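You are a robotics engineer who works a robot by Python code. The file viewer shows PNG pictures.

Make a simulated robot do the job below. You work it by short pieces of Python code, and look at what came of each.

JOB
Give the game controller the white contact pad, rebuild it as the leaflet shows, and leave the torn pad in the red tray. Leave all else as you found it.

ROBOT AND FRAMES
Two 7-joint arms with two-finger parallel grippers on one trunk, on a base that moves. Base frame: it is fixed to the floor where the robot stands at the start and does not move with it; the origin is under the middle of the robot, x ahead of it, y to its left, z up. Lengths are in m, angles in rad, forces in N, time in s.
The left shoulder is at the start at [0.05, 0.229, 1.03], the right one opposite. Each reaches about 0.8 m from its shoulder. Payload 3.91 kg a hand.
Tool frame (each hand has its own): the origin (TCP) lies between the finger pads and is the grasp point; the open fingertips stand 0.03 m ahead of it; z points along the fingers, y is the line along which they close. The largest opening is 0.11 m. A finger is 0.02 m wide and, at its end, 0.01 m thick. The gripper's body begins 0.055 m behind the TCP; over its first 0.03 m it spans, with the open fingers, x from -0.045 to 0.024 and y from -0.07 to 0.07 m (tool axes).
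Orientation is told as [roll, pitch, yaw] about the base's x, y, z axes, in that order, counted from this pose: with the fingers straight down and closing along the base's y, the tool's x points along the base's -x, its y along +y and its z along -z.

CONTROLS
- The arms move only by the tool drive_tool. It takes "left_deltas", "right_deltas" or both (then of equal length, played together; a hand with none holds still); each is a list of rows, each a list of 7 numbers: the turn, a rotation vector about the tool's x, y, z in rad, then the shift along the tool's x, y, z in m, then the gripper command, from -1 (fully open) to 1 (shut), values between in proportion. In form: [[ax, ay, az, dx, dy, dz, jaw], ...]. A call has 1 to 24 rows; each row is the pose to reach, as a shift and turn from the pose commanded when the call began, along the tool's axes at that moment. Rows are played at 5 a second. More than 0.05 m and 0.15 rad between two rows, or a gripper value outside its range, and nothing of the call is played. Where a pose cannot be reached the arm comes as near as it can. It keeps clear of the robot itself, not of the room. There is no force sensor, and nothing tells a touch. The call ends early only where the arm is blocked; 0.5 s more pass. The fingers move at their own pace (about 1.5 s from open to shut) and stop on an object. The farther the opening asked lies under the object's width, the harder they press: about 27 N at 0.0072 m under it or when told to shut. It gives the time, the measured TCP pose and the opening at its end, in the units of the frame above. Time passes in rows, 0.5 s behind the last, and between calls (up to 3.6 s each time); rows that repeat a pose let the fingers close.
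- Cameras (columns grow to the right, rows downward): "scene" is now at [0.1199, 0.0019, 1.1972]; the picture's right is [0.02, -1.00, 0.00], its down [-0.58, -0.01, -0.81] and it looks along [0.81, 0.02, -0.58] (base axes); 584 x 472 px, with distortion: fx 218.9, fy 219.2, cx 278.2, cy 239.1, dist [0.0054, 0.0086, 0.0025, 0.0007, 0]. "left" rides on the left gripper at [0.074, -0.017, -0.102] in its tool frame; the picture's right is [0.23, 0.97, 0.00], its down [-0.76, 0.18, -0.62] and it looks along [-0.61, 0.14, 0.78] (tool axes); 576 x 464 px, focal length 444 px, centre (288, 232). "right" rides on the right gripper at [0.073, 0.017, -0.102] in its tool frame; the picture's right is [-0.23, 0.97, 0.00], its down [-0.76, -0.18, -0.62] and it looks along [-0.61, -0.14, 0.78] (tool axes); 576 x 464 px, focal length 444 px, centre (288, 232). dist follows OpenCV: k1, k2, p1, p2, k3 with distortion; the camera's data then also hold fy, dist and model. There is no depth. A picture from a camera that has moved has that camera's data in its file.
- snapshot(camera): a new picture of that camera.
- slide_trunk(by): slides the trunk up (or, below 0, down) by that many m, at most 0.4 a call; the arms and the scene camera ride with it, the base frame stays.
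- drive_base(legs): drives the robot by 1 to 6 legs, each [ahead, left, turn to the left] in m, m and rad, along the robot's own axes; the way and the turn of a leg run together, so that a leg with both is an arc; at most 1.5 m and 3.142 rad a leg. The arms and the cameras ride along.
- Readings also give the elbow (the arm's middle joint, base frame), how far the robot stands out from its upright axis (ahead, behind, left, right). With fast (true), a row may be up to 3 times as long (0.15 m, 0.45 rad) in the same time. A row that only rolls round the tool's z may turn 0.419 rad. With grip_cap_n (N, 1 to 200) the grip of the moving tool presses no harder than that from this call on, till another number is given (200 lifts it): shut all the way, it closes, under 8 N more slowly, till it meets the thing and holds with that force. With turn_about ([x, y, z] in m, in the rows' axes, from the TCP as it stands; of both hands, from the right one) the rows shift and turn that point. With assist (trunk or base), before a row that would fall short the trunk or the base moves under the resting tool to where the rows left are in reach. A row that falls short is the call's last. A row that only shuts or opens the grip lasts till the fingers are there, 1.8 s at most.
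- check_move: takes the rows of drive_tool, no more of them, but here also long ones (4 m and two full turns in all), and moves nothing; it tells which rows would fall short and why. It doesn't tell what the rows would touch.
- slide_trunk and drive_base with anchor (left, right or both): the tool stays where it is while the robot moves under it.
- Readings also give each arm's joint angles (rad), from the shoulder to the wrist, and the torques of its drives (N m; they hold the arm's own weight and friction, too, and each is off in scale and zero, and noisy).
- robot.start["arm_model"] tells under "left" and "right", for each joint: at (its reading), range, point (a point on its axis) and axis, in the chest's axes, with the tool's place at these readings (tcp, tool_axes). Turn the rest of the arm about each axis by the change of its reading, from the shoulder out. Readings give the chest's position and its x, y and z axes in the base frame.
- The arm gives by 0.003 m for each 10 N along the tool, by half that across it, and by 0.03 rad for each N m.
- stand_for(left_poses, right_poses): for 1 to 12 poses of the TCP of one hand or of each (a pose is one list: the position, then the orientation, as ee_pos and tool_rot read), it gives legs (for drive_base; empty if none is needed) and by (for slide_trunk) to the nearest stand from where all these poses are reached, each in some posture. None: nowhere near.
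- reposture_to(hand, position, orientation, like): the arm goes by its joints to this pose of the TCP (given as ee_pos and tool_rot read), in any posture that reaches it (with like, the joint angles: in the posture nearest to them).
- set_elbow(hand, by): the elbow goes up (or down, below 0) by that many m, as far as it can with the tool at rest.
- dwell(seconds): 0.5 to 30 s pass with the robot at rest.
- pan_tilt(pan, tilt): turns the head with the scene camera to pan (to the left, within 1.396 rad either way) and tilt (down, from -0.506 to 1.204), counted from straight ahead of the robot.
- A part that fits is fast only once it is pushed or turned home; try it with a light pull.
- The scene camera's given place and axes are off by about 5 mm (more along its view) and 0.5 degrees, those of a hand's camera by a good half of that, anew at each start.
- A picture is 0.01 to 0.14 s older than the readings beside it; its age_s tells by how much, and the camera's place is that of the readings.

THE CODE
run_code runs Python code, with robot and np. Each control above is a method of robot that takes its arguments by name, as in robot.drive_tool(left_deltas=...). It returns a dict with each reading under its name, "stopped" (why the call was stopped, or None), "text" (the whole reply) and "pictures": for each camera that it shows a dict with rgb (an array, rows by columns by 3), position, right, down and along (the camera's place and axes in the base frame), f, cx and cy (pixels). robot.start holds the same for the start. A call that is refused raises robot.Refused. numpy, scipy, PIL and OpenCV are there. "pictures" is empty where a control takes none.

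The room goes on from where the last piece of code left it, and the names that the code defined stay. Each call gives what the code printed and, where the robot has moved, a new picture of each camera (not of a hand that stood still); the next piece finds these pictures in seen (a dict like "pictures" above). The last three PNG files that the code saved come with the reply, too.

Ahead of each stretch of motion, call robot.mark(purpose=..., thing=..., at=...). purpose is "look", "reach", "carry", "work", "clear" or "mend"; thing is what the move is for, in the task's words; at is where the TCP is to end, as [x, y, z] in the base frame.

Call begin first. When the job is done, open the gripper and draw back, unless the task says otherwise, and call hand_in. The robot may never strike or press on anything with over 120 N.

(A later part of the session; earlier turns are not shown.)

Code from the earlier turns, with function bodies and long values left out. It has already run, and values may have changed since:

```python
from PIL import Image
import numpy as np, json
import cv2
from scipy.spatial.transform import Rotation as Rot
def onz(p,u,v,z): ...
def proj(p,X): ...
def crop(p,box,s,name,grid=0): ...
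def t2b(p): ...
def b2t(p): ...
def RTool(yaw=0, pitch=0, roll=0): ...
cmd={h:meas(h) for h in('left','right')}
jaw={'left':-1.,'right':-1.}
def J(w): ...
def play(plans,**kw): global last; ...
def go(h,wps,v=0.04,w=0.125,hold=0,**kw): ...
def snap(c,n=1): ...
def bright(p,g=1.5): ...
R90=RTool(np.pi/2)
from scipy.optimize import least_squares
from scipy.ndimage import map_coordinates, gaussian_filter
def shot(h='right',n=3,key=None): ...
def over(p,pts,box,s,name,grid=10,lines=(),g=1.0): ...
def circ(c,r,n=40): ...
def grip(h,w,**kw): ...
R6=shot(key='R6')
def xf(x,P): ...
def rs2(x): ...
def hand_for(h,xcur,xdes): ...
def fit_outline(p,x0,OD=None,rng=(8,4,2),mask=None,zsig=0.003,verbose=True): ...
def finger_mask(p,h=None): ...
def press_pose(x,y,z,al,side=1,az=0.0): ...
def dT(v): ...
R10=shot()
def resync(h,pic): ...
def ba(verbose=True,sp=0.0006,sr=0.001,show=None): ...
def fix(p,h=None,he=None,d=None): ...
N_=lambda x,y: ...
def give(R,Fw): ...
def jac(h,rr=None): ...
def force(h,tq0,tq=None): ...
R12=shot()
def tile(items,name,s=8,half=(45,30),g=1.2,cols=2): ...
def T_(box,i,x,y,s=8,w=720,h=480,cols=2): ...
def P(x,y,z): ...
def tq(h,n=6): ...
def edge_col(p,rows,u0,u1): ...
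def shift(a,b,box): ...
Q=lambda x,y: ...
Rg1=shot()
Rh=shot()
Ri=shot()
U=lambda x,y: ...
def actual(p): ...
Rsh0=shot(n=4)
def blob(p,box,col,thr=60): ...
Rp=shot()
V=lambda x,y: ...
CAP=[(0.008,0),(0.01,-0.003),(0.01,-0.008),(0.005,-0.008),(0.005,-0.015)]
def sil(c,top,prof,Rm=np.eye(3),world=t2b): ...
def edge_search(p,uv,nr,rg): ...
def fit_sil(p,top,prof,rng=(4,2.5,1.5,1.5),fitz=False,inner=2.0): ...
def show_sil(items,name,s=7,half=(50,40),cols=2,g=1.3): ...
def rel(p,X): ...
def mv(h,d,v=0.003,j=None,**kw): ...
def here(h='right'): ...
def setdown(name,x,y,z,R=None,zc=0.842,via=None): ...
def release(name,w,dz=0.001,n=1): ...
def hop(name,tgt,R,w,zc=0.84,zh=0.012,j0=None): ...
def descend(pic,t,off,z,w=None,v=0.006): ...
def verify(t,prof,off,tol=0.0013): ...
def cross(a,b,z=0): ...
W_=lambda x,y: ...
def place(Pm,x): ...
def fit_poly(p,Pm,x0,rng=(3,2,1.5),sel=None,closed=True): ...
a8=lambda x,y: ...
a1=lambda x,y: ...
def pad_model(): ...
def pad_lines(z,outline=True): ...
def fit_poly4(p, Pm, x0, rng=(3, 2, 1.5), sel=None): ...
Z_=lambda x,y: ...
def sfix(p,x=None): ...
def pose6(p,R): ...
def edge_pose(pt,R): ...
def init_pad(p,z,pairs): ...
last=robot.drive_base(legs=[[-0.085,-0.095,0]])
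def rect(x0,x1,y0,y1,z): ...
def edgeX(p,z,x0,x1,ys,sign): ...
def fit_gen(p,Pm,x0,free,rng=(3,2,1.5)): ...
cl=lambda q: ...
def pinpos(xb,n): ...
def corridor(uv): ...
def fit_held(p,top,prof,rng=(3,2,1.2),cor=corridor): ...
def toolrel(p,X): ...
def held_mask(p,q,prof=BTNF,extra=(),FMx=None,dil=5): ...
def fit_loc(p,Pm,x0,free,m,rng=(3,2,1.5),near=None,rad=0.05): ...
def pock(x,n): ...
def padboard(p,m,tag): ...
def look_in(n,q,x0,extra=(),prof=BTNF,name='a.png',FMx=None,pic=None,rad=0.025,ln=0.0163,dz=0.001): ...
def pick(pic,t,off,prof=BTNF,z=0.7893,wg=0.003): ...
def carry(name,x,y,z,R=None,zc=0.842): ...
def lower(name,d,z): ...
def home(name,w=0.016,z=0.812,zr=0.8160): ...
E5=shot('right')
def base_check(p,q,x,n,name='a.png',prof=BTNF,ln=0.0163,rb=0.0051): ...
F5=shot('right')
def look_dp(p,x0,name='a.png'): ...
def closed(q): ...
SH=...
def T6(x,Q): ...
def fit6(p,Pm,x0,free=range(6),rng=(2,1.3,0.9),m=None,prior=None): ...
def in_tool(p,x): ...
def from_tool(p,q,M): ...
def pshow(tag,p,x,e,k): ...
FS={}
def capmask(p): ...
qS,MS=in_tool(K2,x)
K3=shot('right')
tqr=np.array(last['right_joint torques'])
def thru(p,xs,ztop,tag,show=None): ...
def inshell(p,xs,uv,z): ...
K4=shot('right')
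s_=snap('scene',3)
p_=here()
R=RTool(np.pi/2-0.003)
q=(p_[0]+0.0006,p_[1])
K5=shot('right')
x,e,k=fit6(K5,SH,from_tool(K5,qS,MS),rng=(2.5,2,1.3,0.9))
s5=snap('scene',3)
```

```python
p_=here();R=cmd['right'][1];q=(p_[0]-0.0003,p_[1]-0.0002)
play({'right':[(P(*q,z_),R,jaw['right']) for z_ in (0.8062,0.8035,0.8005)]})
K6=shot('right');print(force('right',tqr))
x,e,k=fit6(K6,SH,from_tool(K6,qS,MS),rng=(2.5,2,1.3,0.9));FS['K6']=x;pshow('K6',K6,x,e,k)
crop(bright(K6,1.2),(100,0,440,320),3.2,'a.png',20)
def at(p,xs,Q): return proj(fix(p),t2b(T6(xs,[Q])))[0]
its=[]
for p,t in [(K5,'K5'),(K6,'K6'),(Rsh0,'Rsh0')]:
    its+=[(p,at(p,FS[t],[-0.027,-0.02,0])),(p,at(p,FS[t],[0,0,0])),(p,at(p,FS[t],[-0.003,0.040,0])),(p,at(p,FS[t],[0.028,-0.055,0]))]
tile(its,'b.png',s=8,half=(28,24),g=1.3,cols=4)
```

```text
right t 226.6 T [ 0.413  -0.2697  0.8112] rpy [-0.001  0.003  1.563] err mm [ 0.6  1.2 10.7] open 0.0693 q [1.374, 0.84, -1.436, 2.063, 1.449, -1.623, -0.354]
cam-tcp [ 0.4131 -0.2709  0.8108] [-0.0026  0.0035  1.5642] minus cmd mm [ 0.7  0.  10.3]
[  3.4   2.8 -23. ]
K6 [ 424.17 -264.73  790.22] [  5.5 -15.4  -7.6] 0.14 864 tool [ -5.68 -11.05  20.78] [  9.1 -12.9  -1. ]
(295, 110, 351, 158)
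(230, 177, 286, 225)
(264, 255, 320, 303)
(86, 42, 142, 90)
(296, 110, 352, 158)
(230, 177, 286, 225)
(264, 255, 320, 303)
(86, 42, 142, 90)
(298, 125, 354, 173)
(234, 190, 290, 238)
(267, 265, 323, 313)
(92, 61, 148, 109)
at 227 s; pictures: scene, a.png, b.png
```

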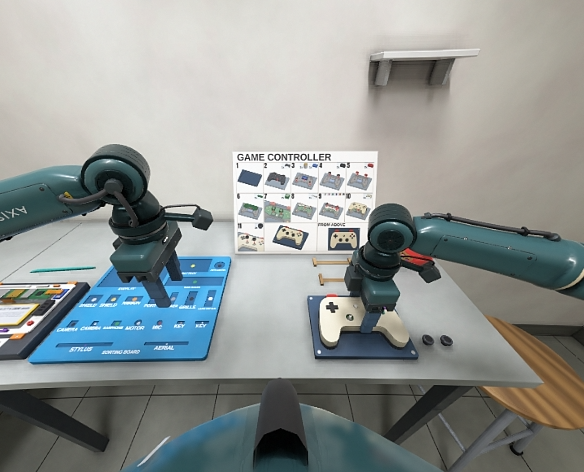

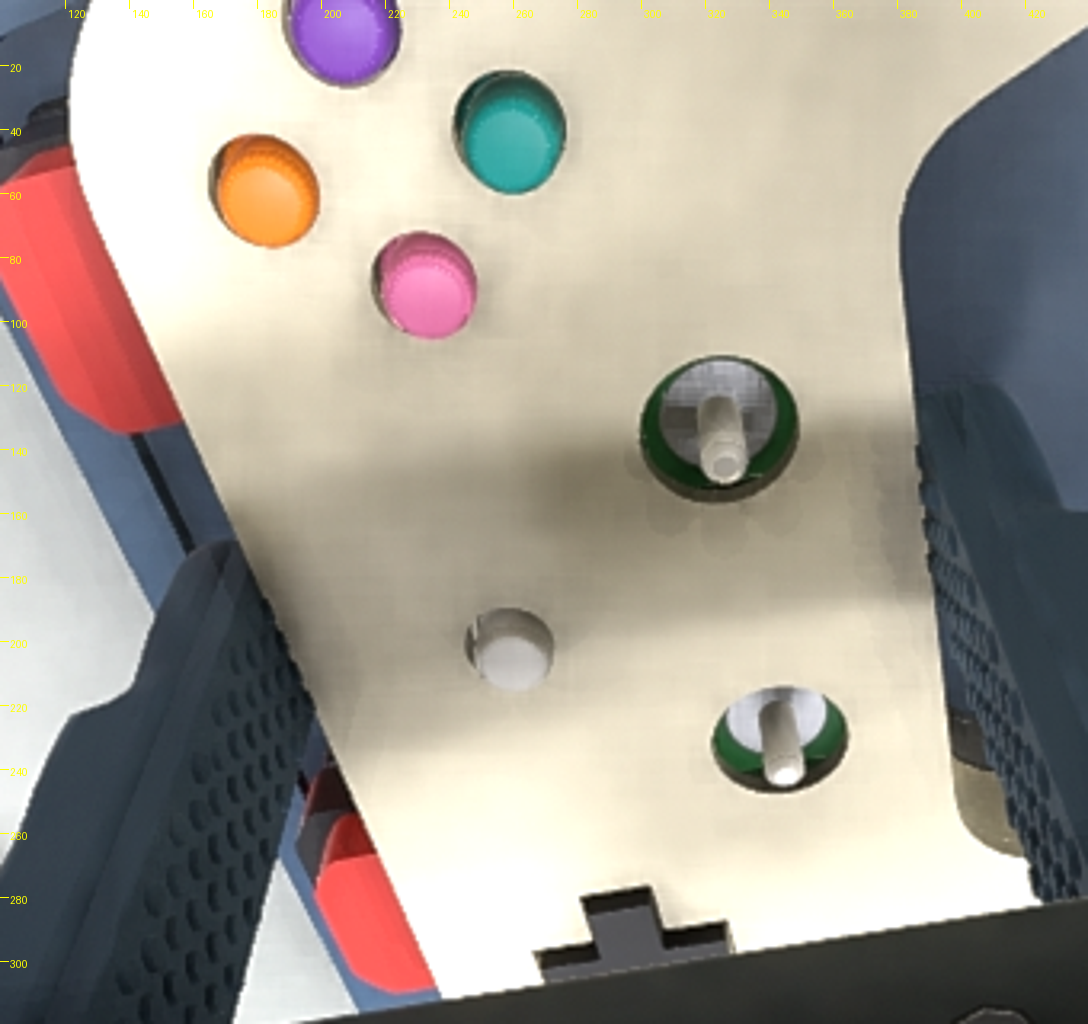

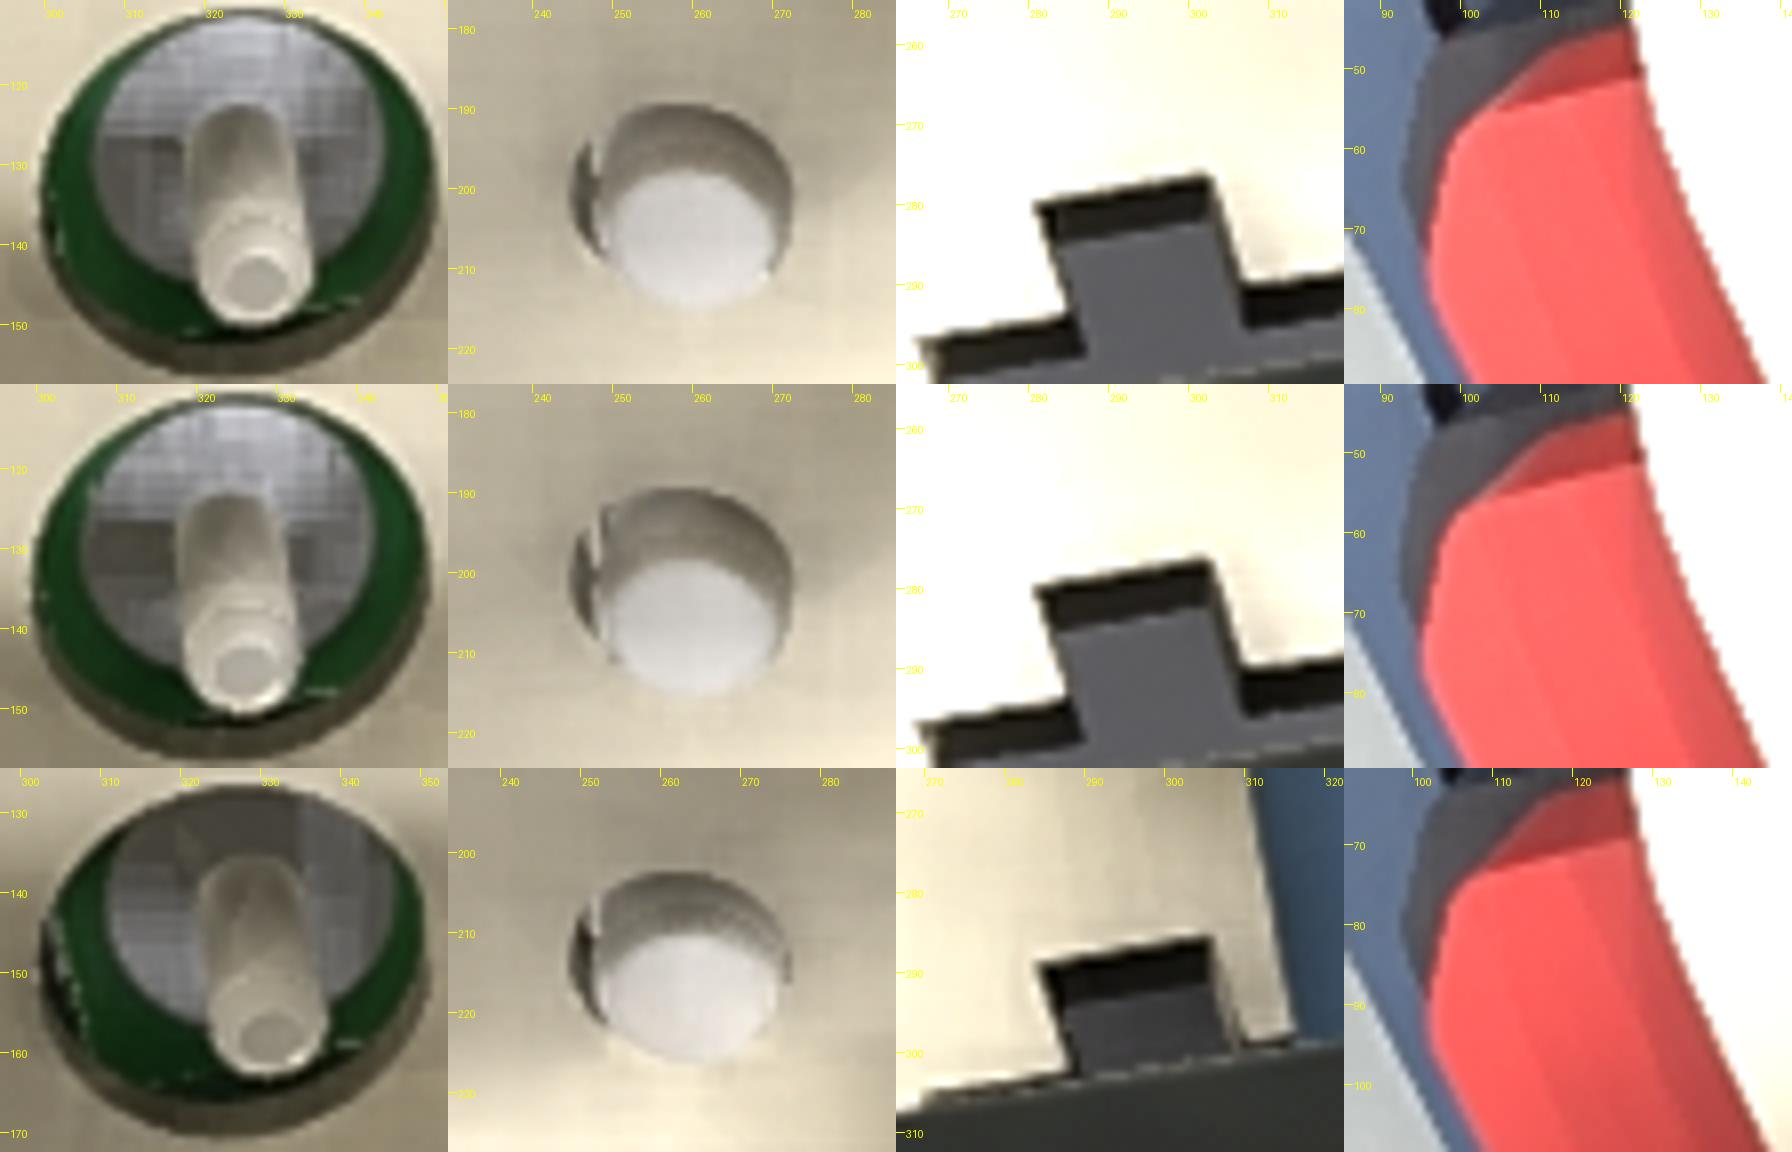

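```python
p_=here();R=cmd['right'][1];q=(p_[0],p_[1])
robot.mark(purpose="work",thing="top shell",at=P(*q,0.8138).tolist())
play({'right':[(P(*q,z_),R,jaw['right']) for z_ in (0.805,0.810,0.8128,0.8142)]})
K7=shot('right');print(force('right',tqr))
x,e,k=fit6(K7,SH,from_tool(K7,qS,MS),rng=(2.5,2,1.3,0.9));FS['K7']=x;pshow('K7',K7,x,e,k)
for nm_,bx in [('post R',(305,115,345,152)),('post L',(328,218,360,246)),('white',(244,188,274,218)),('red button',(95,45,125,110)),('jig edge',(55,10,90,70)),('rest',(40,262,105,300)),('jig front edge',(480,40,520,140))]:
    print(nm_,shift(K6,K7,bx))
its=[]
for p,t in [(K6,'K6'),(K7,'K7')]:
    its+=[(p,at(p,FS[t],[-0.027,-0.02,0])),(p,at(p,FS[t],[0,0,0])),(p,at(p,FS[t],[-0.003,0.040,0])),(p,(105,45))]
tile(its,'b.png',s=8,half=(28,28),g=1.3,cols=4)
```

```text
right t 227.8 T [ 0.4138 -0.2698  0.8134] rpy [0.001 0.002 1.565] err mm [ 1.4  1.1 -0.8] open 0.0693 q [1.381, 0.841, -1.429, 2.068, 1.457, -1.632, -0.351]
cam-tcp [ 0.4127 -0.2699  0.813 ] [0.0002 0.002  1.5611] minus cmd mm [ 0.3  1.  -1.2]
[-1.1 -0.7  5. ]
K7 [ 424.4  -264.34  792.42] [  6.9 -13.3 -10.7] 0.14 864 tool [ -5.69 -11.06  20.79] [  9.  -13.4  -1.1]
post R (array([-0.09, -0.03], dtype=float32), 0.994)
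post L (array([ 0.01, -0.  ], dtype=float32), 0.998)
white (array([0.07, 0.01], dtype=float32), 0.992)
red button (array([ 0.96, -1.45], dtype=float32), 0.873)
jig edge (array([ 2.74, -1.26], dtype=float32), 0.992)
rest (array([ 1.58, -3.  ], dtype=float32), 0.998)
jig front edge (array([-3.99,  5.12], dtype=float32), 0.996)
(296, 106, 352, 162)
(230, 173, 286, 229)
(264, 251, 320, 307)
(77, 17, 133, 73)
(295, 106, 351, 162)
(230, 173, 286, 229)
(264, 251, 320, 307)
(77, 17, 133, 73)
at 228 s; pictures: scene, b.png
```

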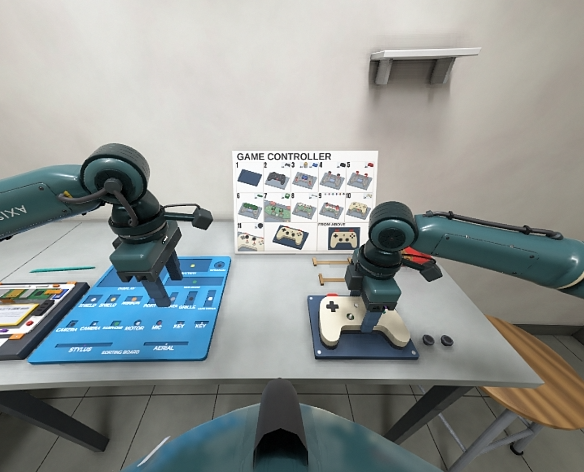

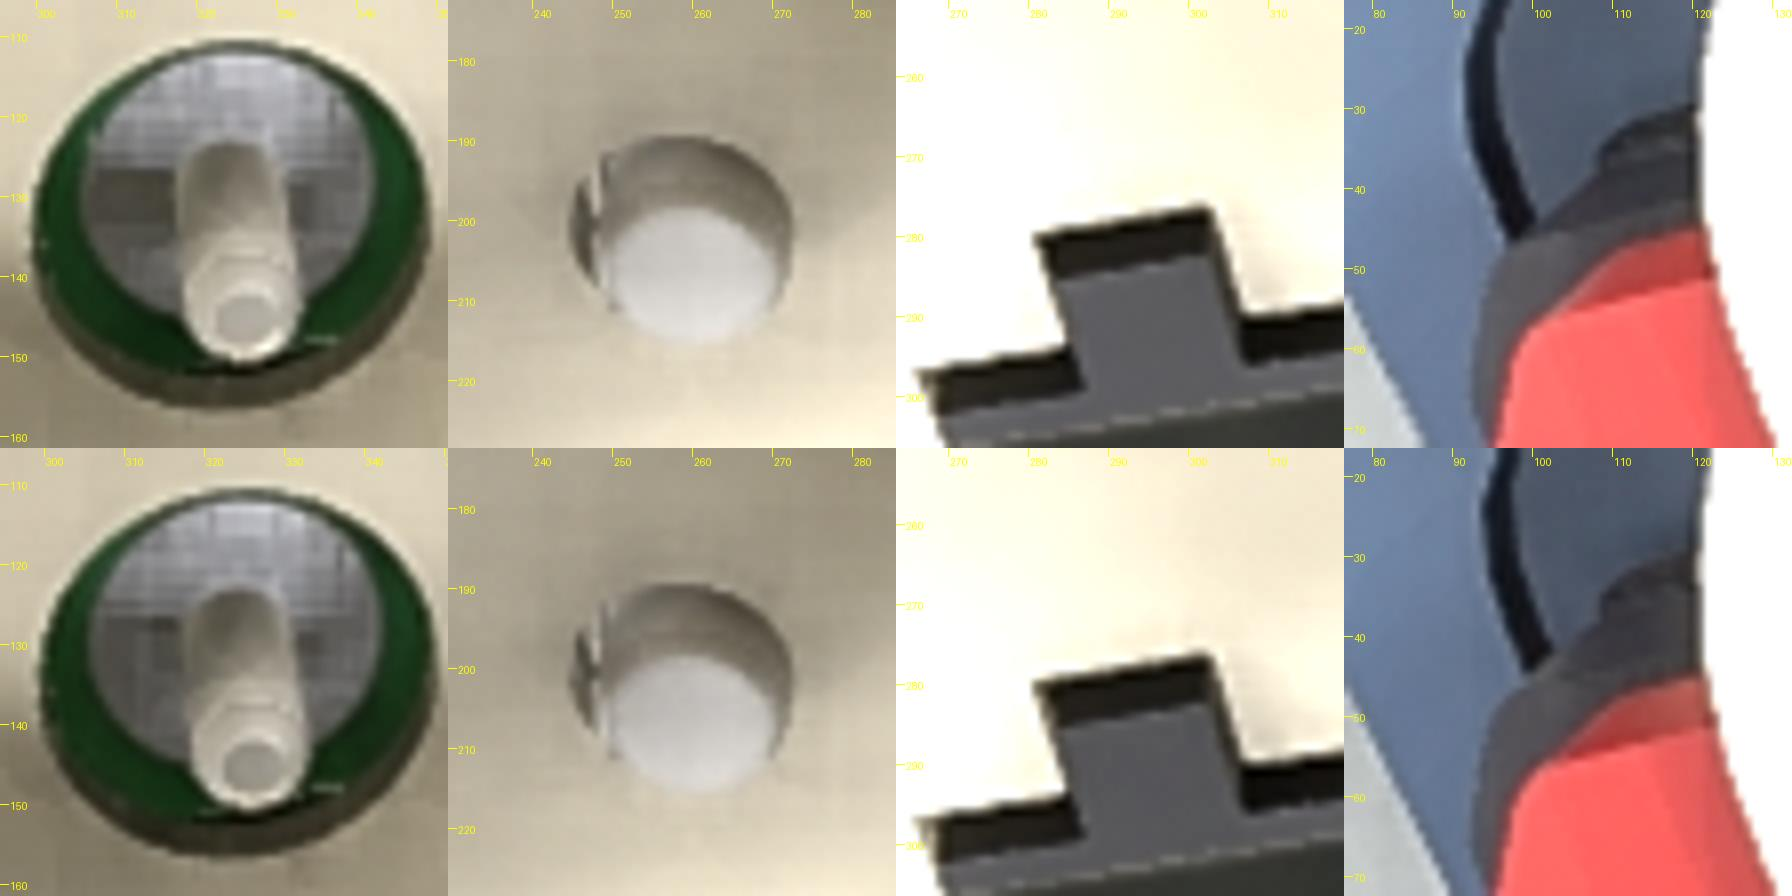

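```python
p_=here();R=RTool(np.pi/2+0.001);q=(p_[0]-0.0004,p_[1])
play({'right':[(P(*q,z_),R,jaw['right']) for z_ in (0.8118,0.8097)]})
print(force('right',tqr))
robot.mark(purpose="clear",thing="top shell",at=P(*q,0.84).tolist())
play({'right':[(P(*q,0.8102),R,J(0.082)),(P(*q,0.8108),R,J(0.082))]})
K8=shot('right')
x,e,k=fit6(K8,SH,FS['K6'],[0,1,5],rng=(4,3,2));x,e,k=fit6(K8,SH,x,rng=(2.5,2,1.3,0.9));FS['K8']=x;pshow('K8',K8,x,e,k)
print(CAP)
for p in (F5,E5):
    for c0 in ([0.365,-0.434,0.765],[0.365,-0.398,0.765]):
        try: print(fit_sil(p,np.array(c0),CAP,rng=(6,4,2.5,1.5)))
        except Exception as ex: print(ex)
tile([(K8,at(K8,x,[-0.027,-0.02,0.003])),(K8,at(K8,x,[-0.027,0.02,0.003])),(R6,(285,170)),(Rh,(285,185)),(R12,(285,170)),(Ri,(285,185))],'a.png',s=6,half=(48,56),g=1.6,cols=3)
```

```text
right t 228.6 T [ 0.4129 -0.2705  0.8108] rpy [-0.003  0.004  1.572] err mm [0.9 0.4 1.1] open 0.0693 q [1.374, 0.841, -1.435, 2.07, 1.449, -1.627, -0.358]
[-0.2 -0.  -1.2]
right t 229.5 T [ 0.4128 -0.2705  0.8107] rpy [-0.003  0.004  1.572] err mm [ 0.8  0.4 -0.1] open 0.0822 q [1.374, 0.841, -1.433, 2.07, 1.449, -1.627, -0.358]
cam-tcp [ 0.4116 -0.2705  0.8108] [-0.0003  0.0034  1.572 ] minus cmd mm [-0.4  0.4 -0. ]
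K8 [ 423.42 -264.88  790.73] [  6.2 -13.2   0.8] 0.14 988 tool [ -5.69 -11.22  19.98] [  9.6 -12.9  -0.5]
[(0.008, 0), (0.01, -0.003), (0.01, -0.008), (0.005, -0.008), (0.005, -0.015)]
(array([ 0.3647, -0.4348,  0.765 ]), 0.24, 169)
(array([ 0.3659, -0.3985,  0.765 ]), 0.37, 146)
(array([ 0.3647, -0.4358,  0.765 ]), 0.11, 42)
(array([ 0.3658, -0.3995,  0.765 ]), 0.22, 176)
(276, 84, 372, 196)
(295, 181, 391, 293)
(237, 114, 333, 226)
(237, 129, 333, 241)
(237, 114, 333, 226)
(237, 129, 333, 241)
at 230 s; pictures: scene, right, a.png
```

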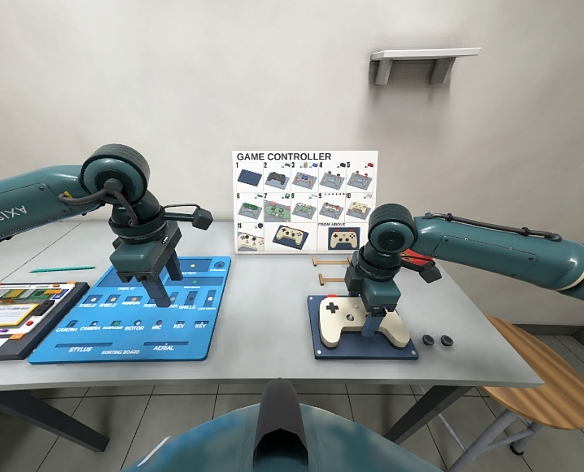

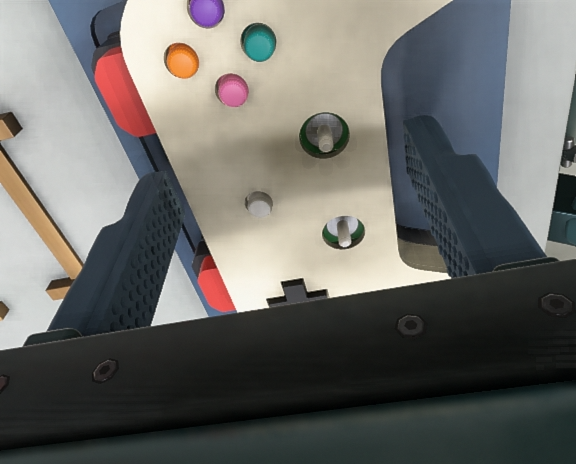

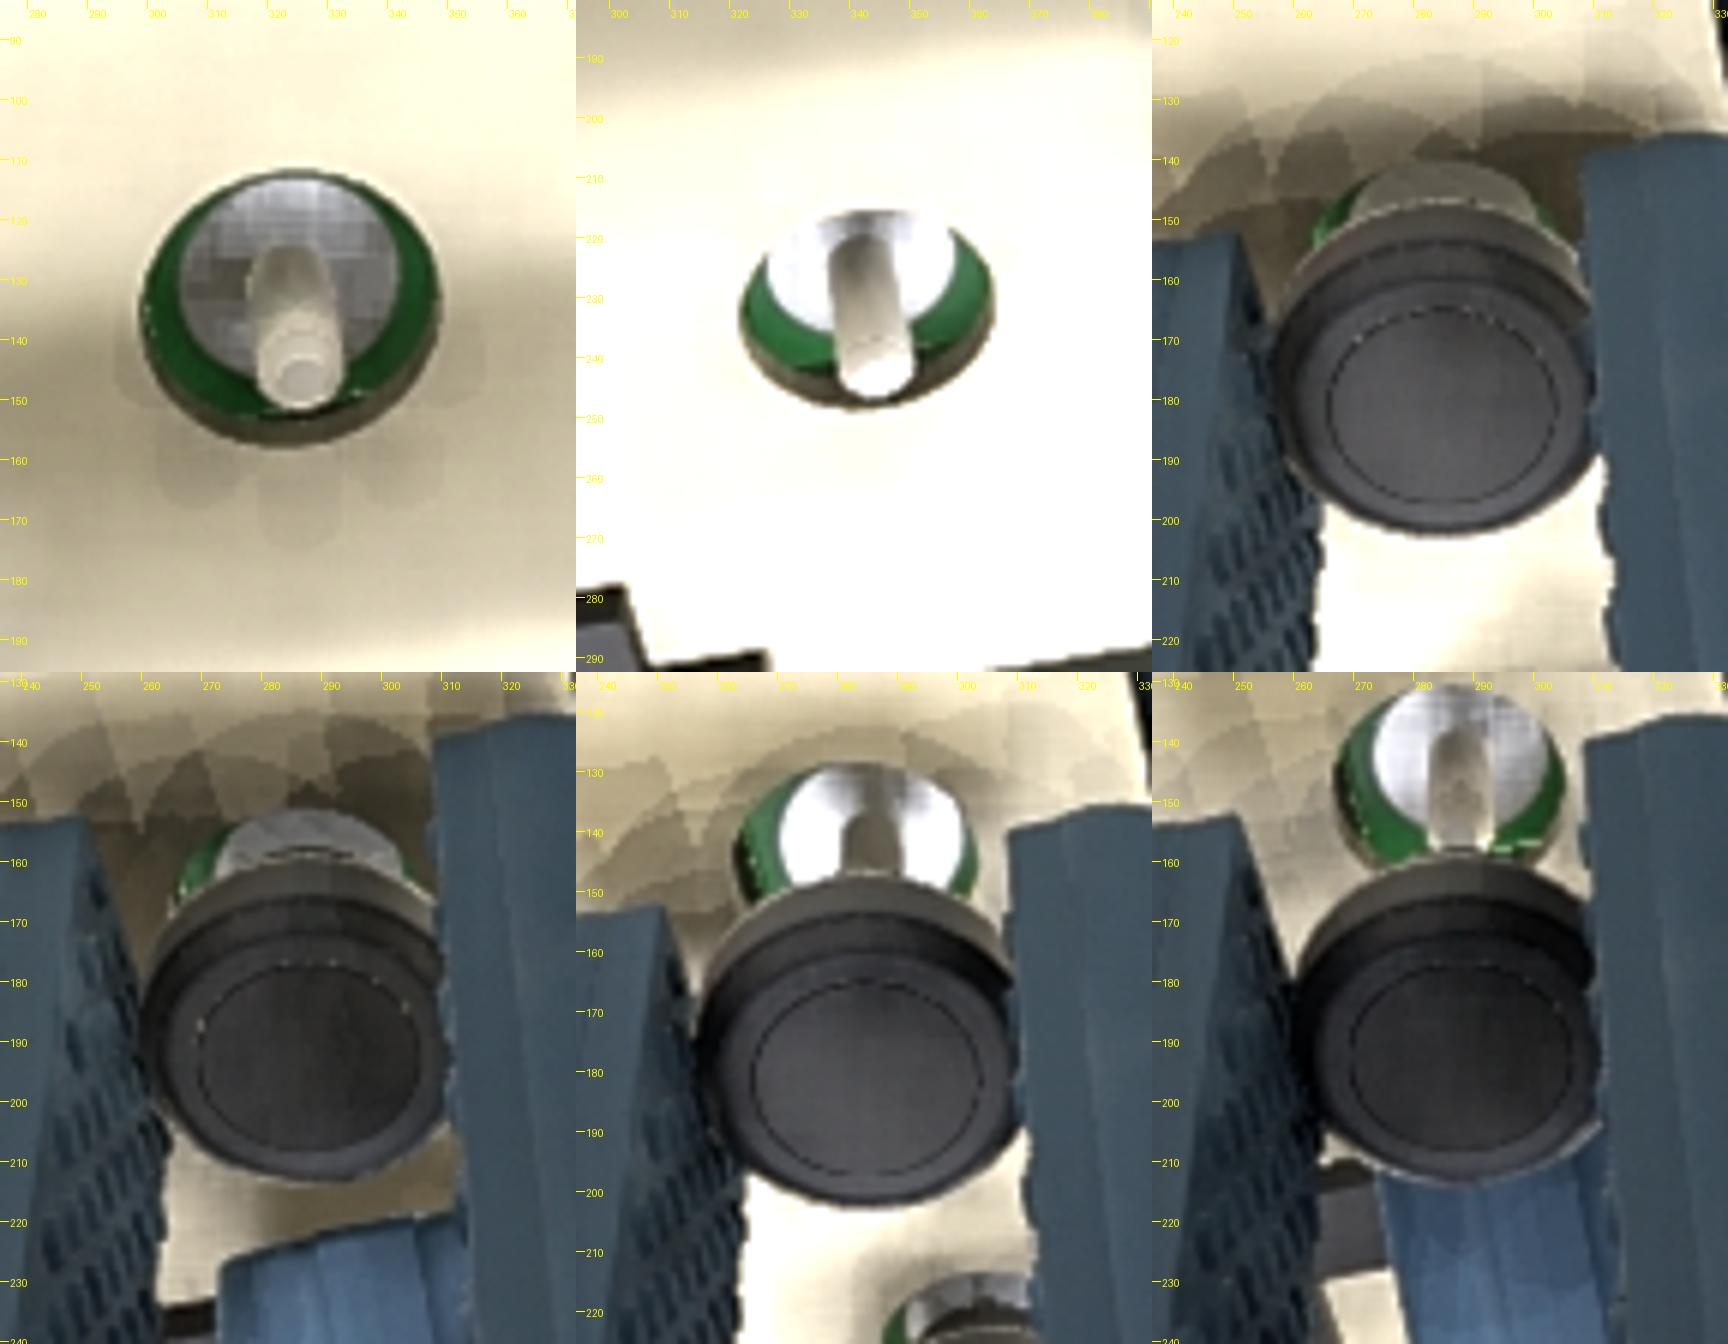

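```python
hop('left stick cap',[0.3658,-0.3998,0.7840],R90,0.031,zc=0.843,zh=0.015)
M1=shot('right'); t1,e,k=fit_sil(M1,np.array([0.3658,-0.399,0.765]),CAP); print(t1,e,k,rel(M1,t1))
u1,e,k=fit_sil(M1,np.array([0.3647,-0.435,0.765]),CAP); print(u1,e,k)
show_sil([(M1,[(t1,CAP)]),(M1,[(u1,CAP)])],'a.png')
s_=snap('scene',3); crop(s_,(280,260,460,380),6,'b.png')
```

```text
right t 231.9 T [ 0.3662 -0.3993  0.7999] rpy [ 0.004 -0.001  1.57 ] err mm [0.4 0.5 0.9] open 0.0314 q [1.274, 1.321, -1.388, 2.22, 1.452, -1.534, -0.679]
cam-tcp [ 0.3655 -0.3991  0.7986] [ 0.0052 -0.0014  1.5716] minus cmd mm [-0.3  0.7 -0.4]
[ 0.3656 -0.3986  0.765 ] 0.18 156 [-0.0002  0.0006 -0.0343]
[ 0.3646 -0.435   0.765 ] 0.22 186
at 232 s; pictures: scene, right, a.png, b.png
```

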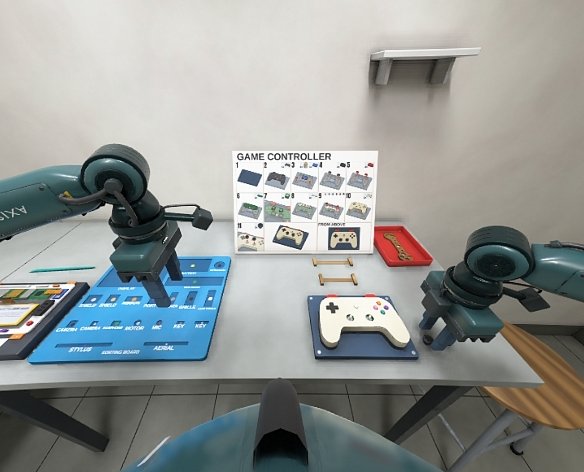

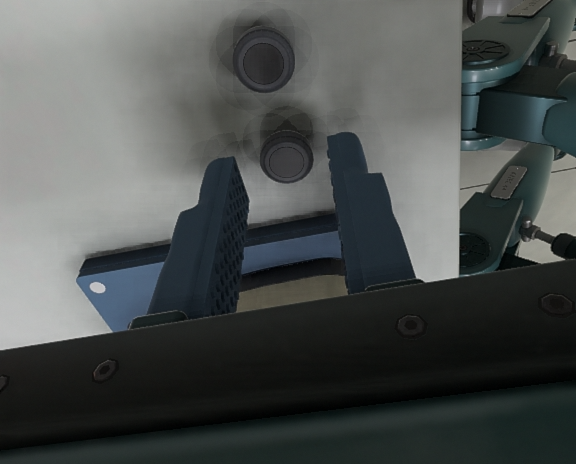

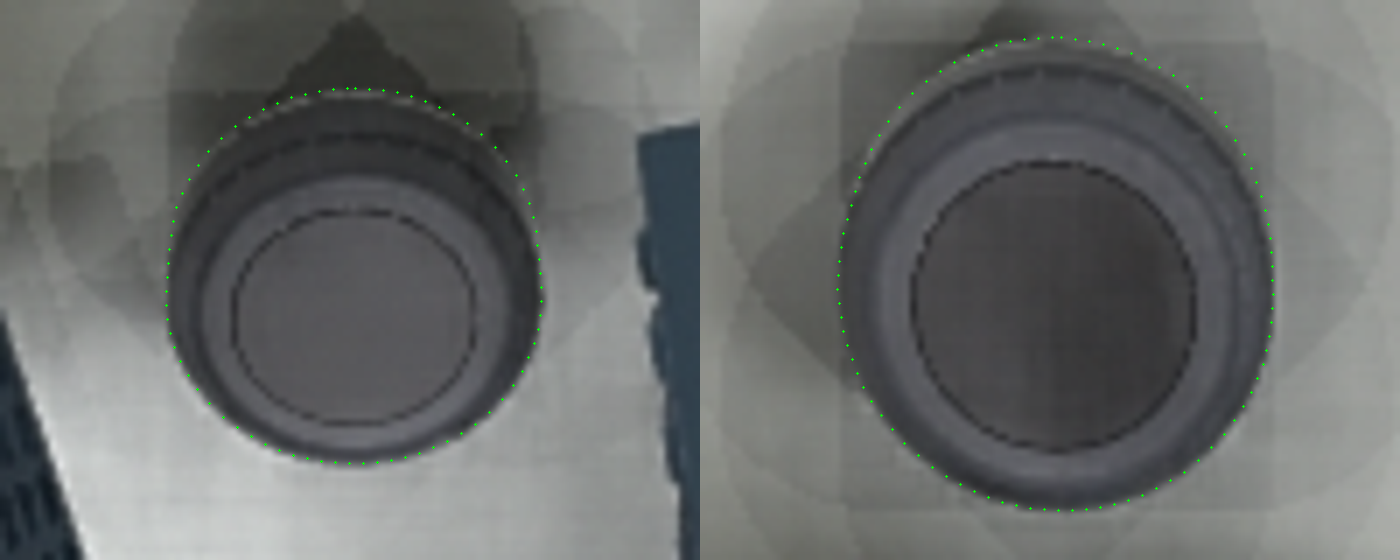

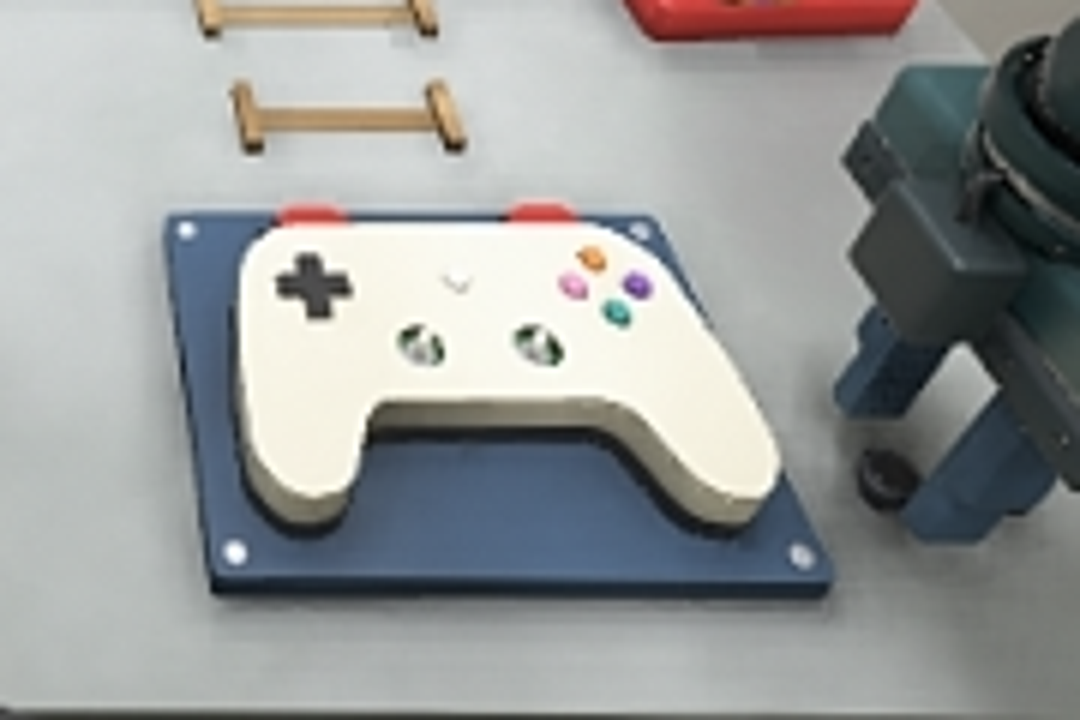

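```python
def ring(p,top,r=0.0063,fitr=True,rng=(3,1.5,1)):
    c=fix(p);im=gaussian_filter(np.log(p['rgb'].astype(float).mean(2)+8),0.5);x=np.r_[top[:2],r];a=np.linspace(0,2*np.pi,90,endpoint=False)
    f=lambda y:proj(c,t2b(np.c_[y[0]+y[2]*np.cos(a),y[1]+y[2]*np.sin(a),np.full(90,top[2])]))
    for rg in rng:
        uv=f(x);tg=np.roll(uv,-1,0)-np.roll(uv,1,0);tg/=np.linalg.norm(tg,axis=1)[:,None];nr=np.c_[-tg[:,1],tg[:,0]];t=np.arange(-rg,rg+.01,0.1)
        S_=lambda o:map_coordinates(im,[uv[:,1,None]+(t+o)*nr[:,1,None],uv[:,0,None]+(t+o)*nr[:,0,None]],order=2)
        g=np.minimum(S_(1.3),S_(-1.3))-S_(0);tgt=uv+t[g.argmax(1)][:,None]*nr
        s=least_squares(lambda y:((f(np.r_[y[:2],y[2] if fitr else r])-tgt)*nr).sum(1),x,x_scale=.001,loss='cauchy',f_scale=0.4);x=s.x
    return np.r_[x[:2],top[2]],round(x[2],5),round(float(np.median(np.abs(s.fun))),2)
print(ring(M1,t1),ring(M1,u1))
descend(M1,t1,(0,-0.0015),0.7845)
M2=shot('right');t2,r_,e=ring(M2,t1);print(t2,r_,e,rel(M2,t2))
assert np.abs(rel(M2,t2)[:2]-[0,-0.0015]).max()<0.002
grip('right',0.013)
M3=shot('right');t3,r_,e=ring(M3,t2);qc=toolrel(M3,t3);print(t3,r_,e,qc*1000)
for tag,p,tt in [('R6',R6,[0.3958,-0.2845,0.8055]),('Rh',Rh,[0.3955,-0.2445,0.8055])]:
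    tt,_,_=fit_held(p,np.array(tt),CAP,cor=lambda uv:(uv[:,0]>268)&(uv[:,0]<305));tt,r_,e=ring(p,tt);print(tag,tt,r_,e,toolrel(p,tt)*1000)
show_sil([(M2,[(t2,CAP)]),(M3,[(t3,CAP)])],'a.png')
```

```text
(array([ 0.3655, -0.3993,  0.765 ]), np.float64(0.0063), 0.09) (array([ 0.3644, -0.4354,  0.765 ]), np.float64(0.00626), 0.1)
right t 233.0 T [ 0.366  -0.3978  0.7837] rpy [ 0.004 -0.001  1.57 ] err mm [ 0.4 -0.1 -0.8] open 0.0314 q [1.241, 1.309, -1.407, 2.217, 1.414, -1.501, -0.668]
cam-tcp [ 0.3651 -0.3971  0.7836] [0.0021 0.0002 1.5706] minus cmd mm [-0.5  0.6 -0.9]
[ 0.3659 -0.3988  0.765 ] 0.00651 0.55 [ 0.0003 -0.0014 -0.0186]
right t 233.8 T [ 0.366  -0.3979  0.7836] rpy [ 0.004 -0.001  1.57 ] err mm [ 0.4 -0.2 -0.9] open 0.0187 q [1.241, 1.311, -1.407, 2.217, 1.414, -1.499, -0.668]
cam-tcp [ 0.3652 -0.3972  0.7836] [0.0019 0.0001 1.5707] minus cmd mm [-0.4  0.5 -0.9]
[ 0.3652 -0.3991  0.765 ] 0.00719 0.44 [ 1.5988  0.3893 18.5813]
R6 [ 0.3958 -0.2858  0.8055] 0.00629 0.13 [ 1.6742  0.0881 18.5676]
Rh [ 0.3952 -0.2456  0.8055] 0.00619 0.2 [-3.0755  0.0272 18.7163]
at 234 s; pictures: scene, right, a.png
```

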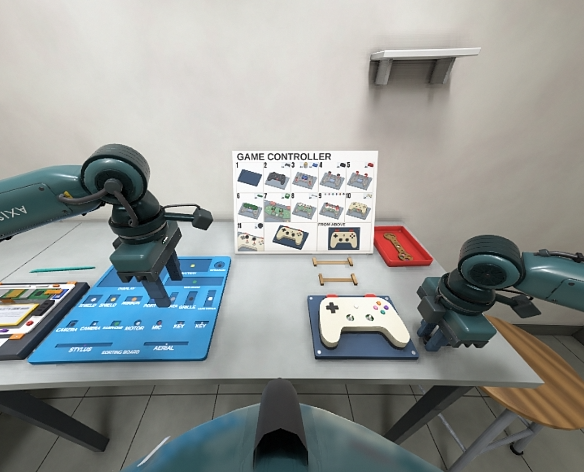

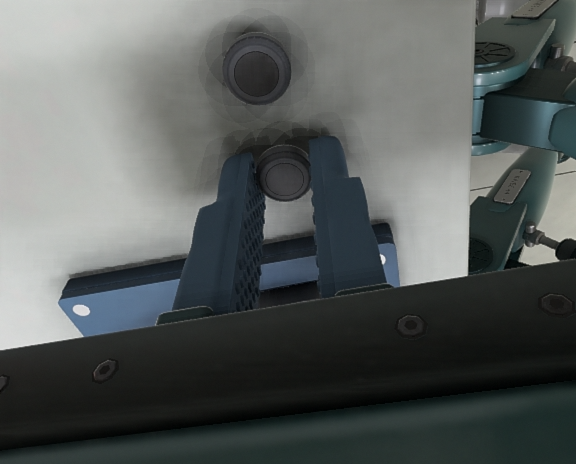

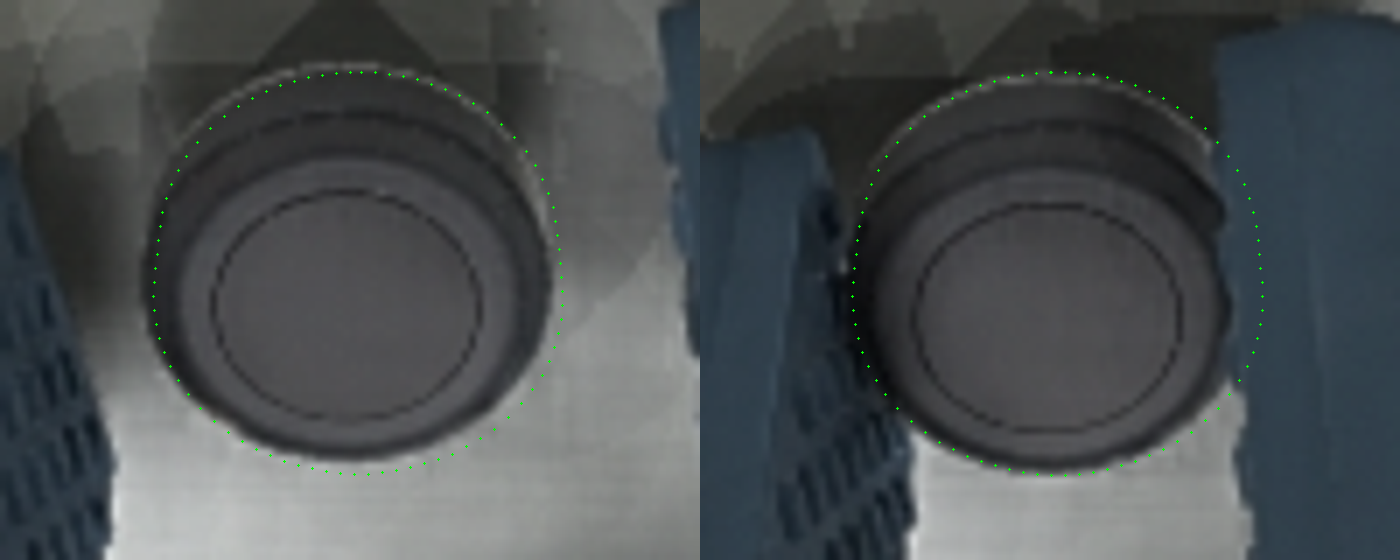

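```python
def capfit(p,t):
    tt,e0,_=fit_held(p,np.array(t),CAP,cor=lambda uv:(uv[:,0]>268)&(uv[:,0]<305));q=toolrel(p,tt);Pp,Rr_=actual(p)
    t0=b2t(Pp+Rr_@[q[0]+0.0006,0,q[2]]);t0[2]=t[2];tr,r_,e=ring(p,t0,fitr=False,rng=(2.5,1.5,1))
    print('sil',(q*1000).round(2),e0,'ring',(toolrel(p,tr)*1000).round(2),e);return toolrel(p,tr),q
qr,qs=capfit(M3,[0.3654,-0.399,0.765])
qr6,qs6=capfit(R6,[0.3958,-0.2845,0.8055]);qrh,qsh=capfit(Rh,[0.3955,-0.2445,0.8055])
for tag,p,q in [('R6',R6,qs6),('R10',R10,qs6),('Rg1',Rg1,qsh),('Rh',Rh,qsh)]:
    x,e,k=fit6(p,SH,[0.4235,-0.2645,0.7897,0,0,0],[0,1,5],rng=(5,4,3,2,1.2),m=capmask(p));Pp,Rr_=actual(p);top=b2t(Pp+Rr_@q)
    print(tag,x,e,k,'cap in shell',((top-x[:3])*1000).round(2))
for zt in (0.0055,0.0065,0.0075):
    xs=FS['K8'];print(zt,inshell(K8,xs,(325.5,145.8),xs[2]+zt),inshell(K8,xs,(344.8,242.2),xs[2]+zt))
```

```text
sil [ 1.9   0.01 18.58] 0.14 ring [ 2.63  0.12 18.58] 0.11
sil [ 1.12 -0.07 18.57] 0.17 ring [ 1.68  0.09 18.57] 0.11
sil [-3.8   0.11 18.72] 0.24 ring [-3.09  0.03 18.72] 0.3
R6 [ 0.4236 -0.2651  0.7897  0.      0.     -0.0066] 0.19 460 cap in shell [-27.61 -20.1   15.8 ]
R10 [ 0.4243 -0.2644  0.7897  0.      0.     -0.0003] 0.21 485 cap in shell [-28.02 -20.88  17.31]
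Rg1 [ 0.4231 -0.266   0.7897  0.      0.      0.0015] 0.17 514 cap in shell [-28.38  20.82  16.16]
Rh [ 0.4231 -0.2654  0.7897  0.      0.      0.    ] 0.2 476 cap in shell [-28.02  20.48  15.8 ]
0.0055 [-27.13 -19.6    5.5 ] [-27.12  19.93   5.5 ]
0.0065 [-27.15 -20.13   6.5 ] [-27.15  19.08   6.5 ]
0.0075 [-27.18 -20.65   7.5 ] [-27.18  18.24   7.5 ]
at 234 s; pictures: none, as the robot has not moved
```

```python
def carry2(name,x,y,z,zc=0.848):
    p=here();robot.mark(purpose="carry",thing=name,at=P(x,y,0.8241).tolist())
    e=np.array([x,y]);d=e-p[:2];u=d/np.linalg.norm(d)
    go('right',[(P(p[0],p[1],p[2]+0.012),None,None,0.012),(P(*(p[:2]+u*0.005),zc-0.018),None,None,0.025),(P(*(p[:2]+u*0.025),zc),None,None,0.025),(P(*(e-u*0.012),zc),R90,None),(P(x,y,z+0.009),R90,None,0.012),(P(x,y,z),R90,None,0.006)],v=0.03)
def look_cap(q,side,x0,name='a.png',pic=None,zt=0.0055):
    p=shot('right') if pic is None else pic;c=fix(p);Pp,Rr_=actual(p);top=b2t(Pp+Rr_@q);b=b2t(Pp+Rr_@(q+[0,0,0.015]))
    m=finger_mask(p).astype(np.uint8);cv2.fillPoly(m,[np.round(sil(c,top,CAP)[0]).astype(np.int32)],1)
    for t_ in DONE: cv2.fillPoly(m,[np.round(sil(c,np.array(t_),CAP)[0]).astype(np.int32)],1)
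    m=cv2.dilate(m,np.ones((3,3),np.uint8))>0
    xs,e,k=fit6(p,SH,np.r_[x0[:2],0.7897,0,0,x0[5]],[0,1,5],rng=(4,3,2,1.2),m=m)
    po=T6(xs,[[-0.0271,POSTY[side],zt]])[0];print('z fixed',xs,e,k,'post-cap base mm',((po-b)*1000).round(2))
    x2,e,k=fit6(p,SH,xs,[0,1,2,5],rng=(2,1.2),m=m);po2=T6(x2,[[-0.0271,POSTY[side],zt]])[0];print('z free ',x2,e,k,'post-cap base mm',((po2-b)*1000).round(2),'force',force('right',tqr))
    L=[T6(xs,q_) for q_ in SH]+[circ(po-[0,0,0.0115],0.00225),circ(po-[0,0,0.0115],0.0068),circ(top,0.008)]
    over(p,[],(235,105,335,215),8,'t1.png',20,lines=L,g=1.4);over(p,[],(110,0,430,320),2.75,'t2.png',20,lines=L,g=1.1)
    W=Image.new('RGB',(1680,880));W.paste(Image.open('t1.png'),(0,0));W.paste(Image.open('t2.png'),(800,0));W.save(name)
    import os;os.remove('t1.png');os.remove('t2.png')
    return p,xs,po-b
DONE=[];POSTY={'L':0.0201,'R':-0.0196}
carry2('left stick cap',0.3963,-0.2435,0.8325)
tqr=np.array(last['right_joint torques'])
M4,xs4,d4=look_cap(qs,'L',FS['K8'])
```

```text
right t 236.5 T [ 0.3971 -0.242   0.8308] rpy [ 0.004 -0.001  1.57 ] err mm [ 0.8  1.5 -1.7] open 0.0187 q [1.422, 0.771, -1.417, 2.108, 1.508, -1.669, -0.246]
cam-tcp [ 0.3966 -0.2425  0.832 ] [ 0.0028 -0.0009  1.571 ] minus cmd mm [ 0.3  1.  -0.5]
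z fixed [ 0.4229 -0.2647  0.7897  0.      0.     -0.0025] 0.24 588 post-cap base mm [-0.91 -0.36 -2.63]
z free  [ 0.4233 -0.2643  0.7884  0.      0.     -0.0019] 0.15 595 post-cap base mm [-0.44 -0.06 -3.9 ] force [0. 0. 0.]
at 237 s; pictures: scene, right, a.png
```

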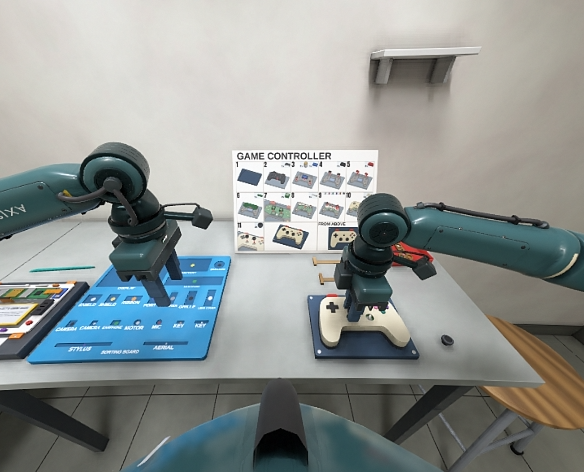

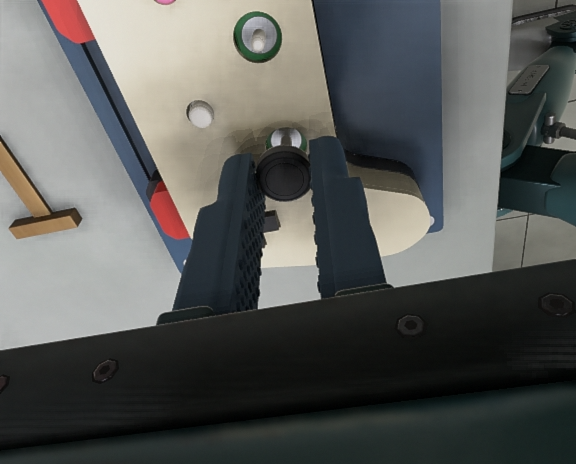

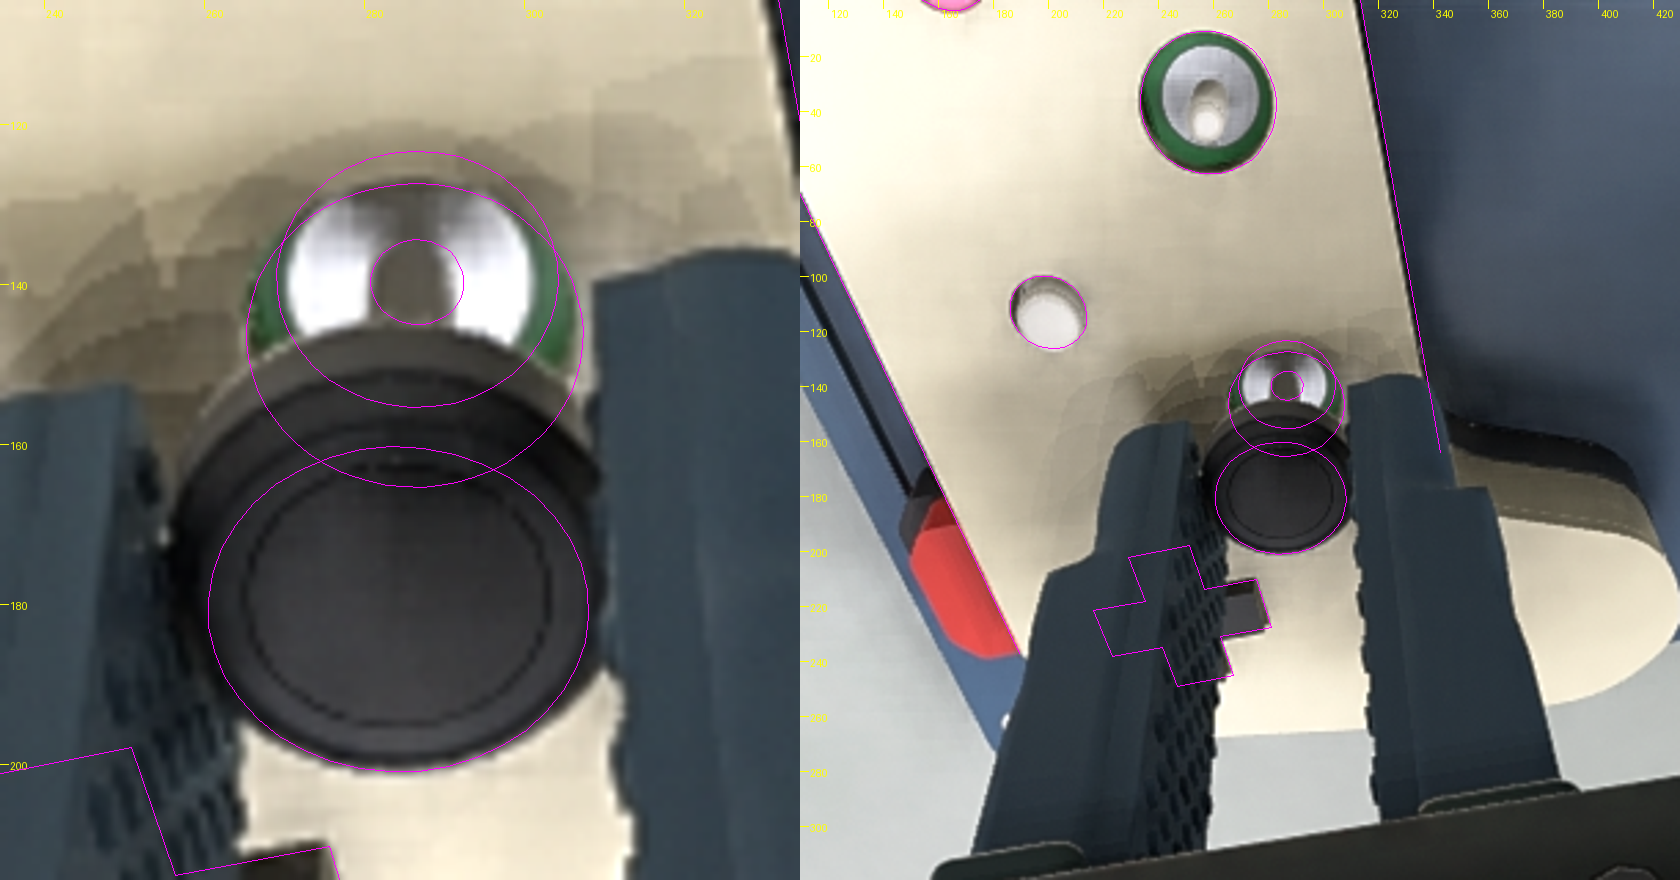

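```python
lower('left stick cap',(-0.0006,-0.0002),0.8235)
M5,xs5,d5=look_cap(qs,'L',xs4)
tile([(M5,(285,170)),(R6,(285,170))],'b.png',s=7,half=(48,50),g=1.5)
```

```text
right t 237.8 T [ 0.3943 -0.2421  0.824 ] rpy [ 0.002 -0.003  1.57 ] err mm [-1.4  1.6  0.5] open 0.0187 q [1.407, 0.777, -1.426, 2.112, 1.489, -1.656, -0.25]
cam-tcp [ 0.3947 -0.2434  0.824 ] [ 0.0031 -0.0011  1.5711] minus cmd mm [-1.   0.3  0.5]
z fixed [ 0.4218 -0.2644  0.7897  0.      0.     -0.002 ] 0.19 599 post-cap base mm [0.39 0.42 4.77]
z free  [ 0.422  -0.2643  0.7893  0.      0.     -0.002 ] 0.16 600 post-cap base mm [0.52 0.51 4.36] force [-0.4 -0.5 -2.5]
(237, 120, 333, 220)
(237, 120, 333, 220)
at 238 s; pictures: scene, right, a.png, b.png
```

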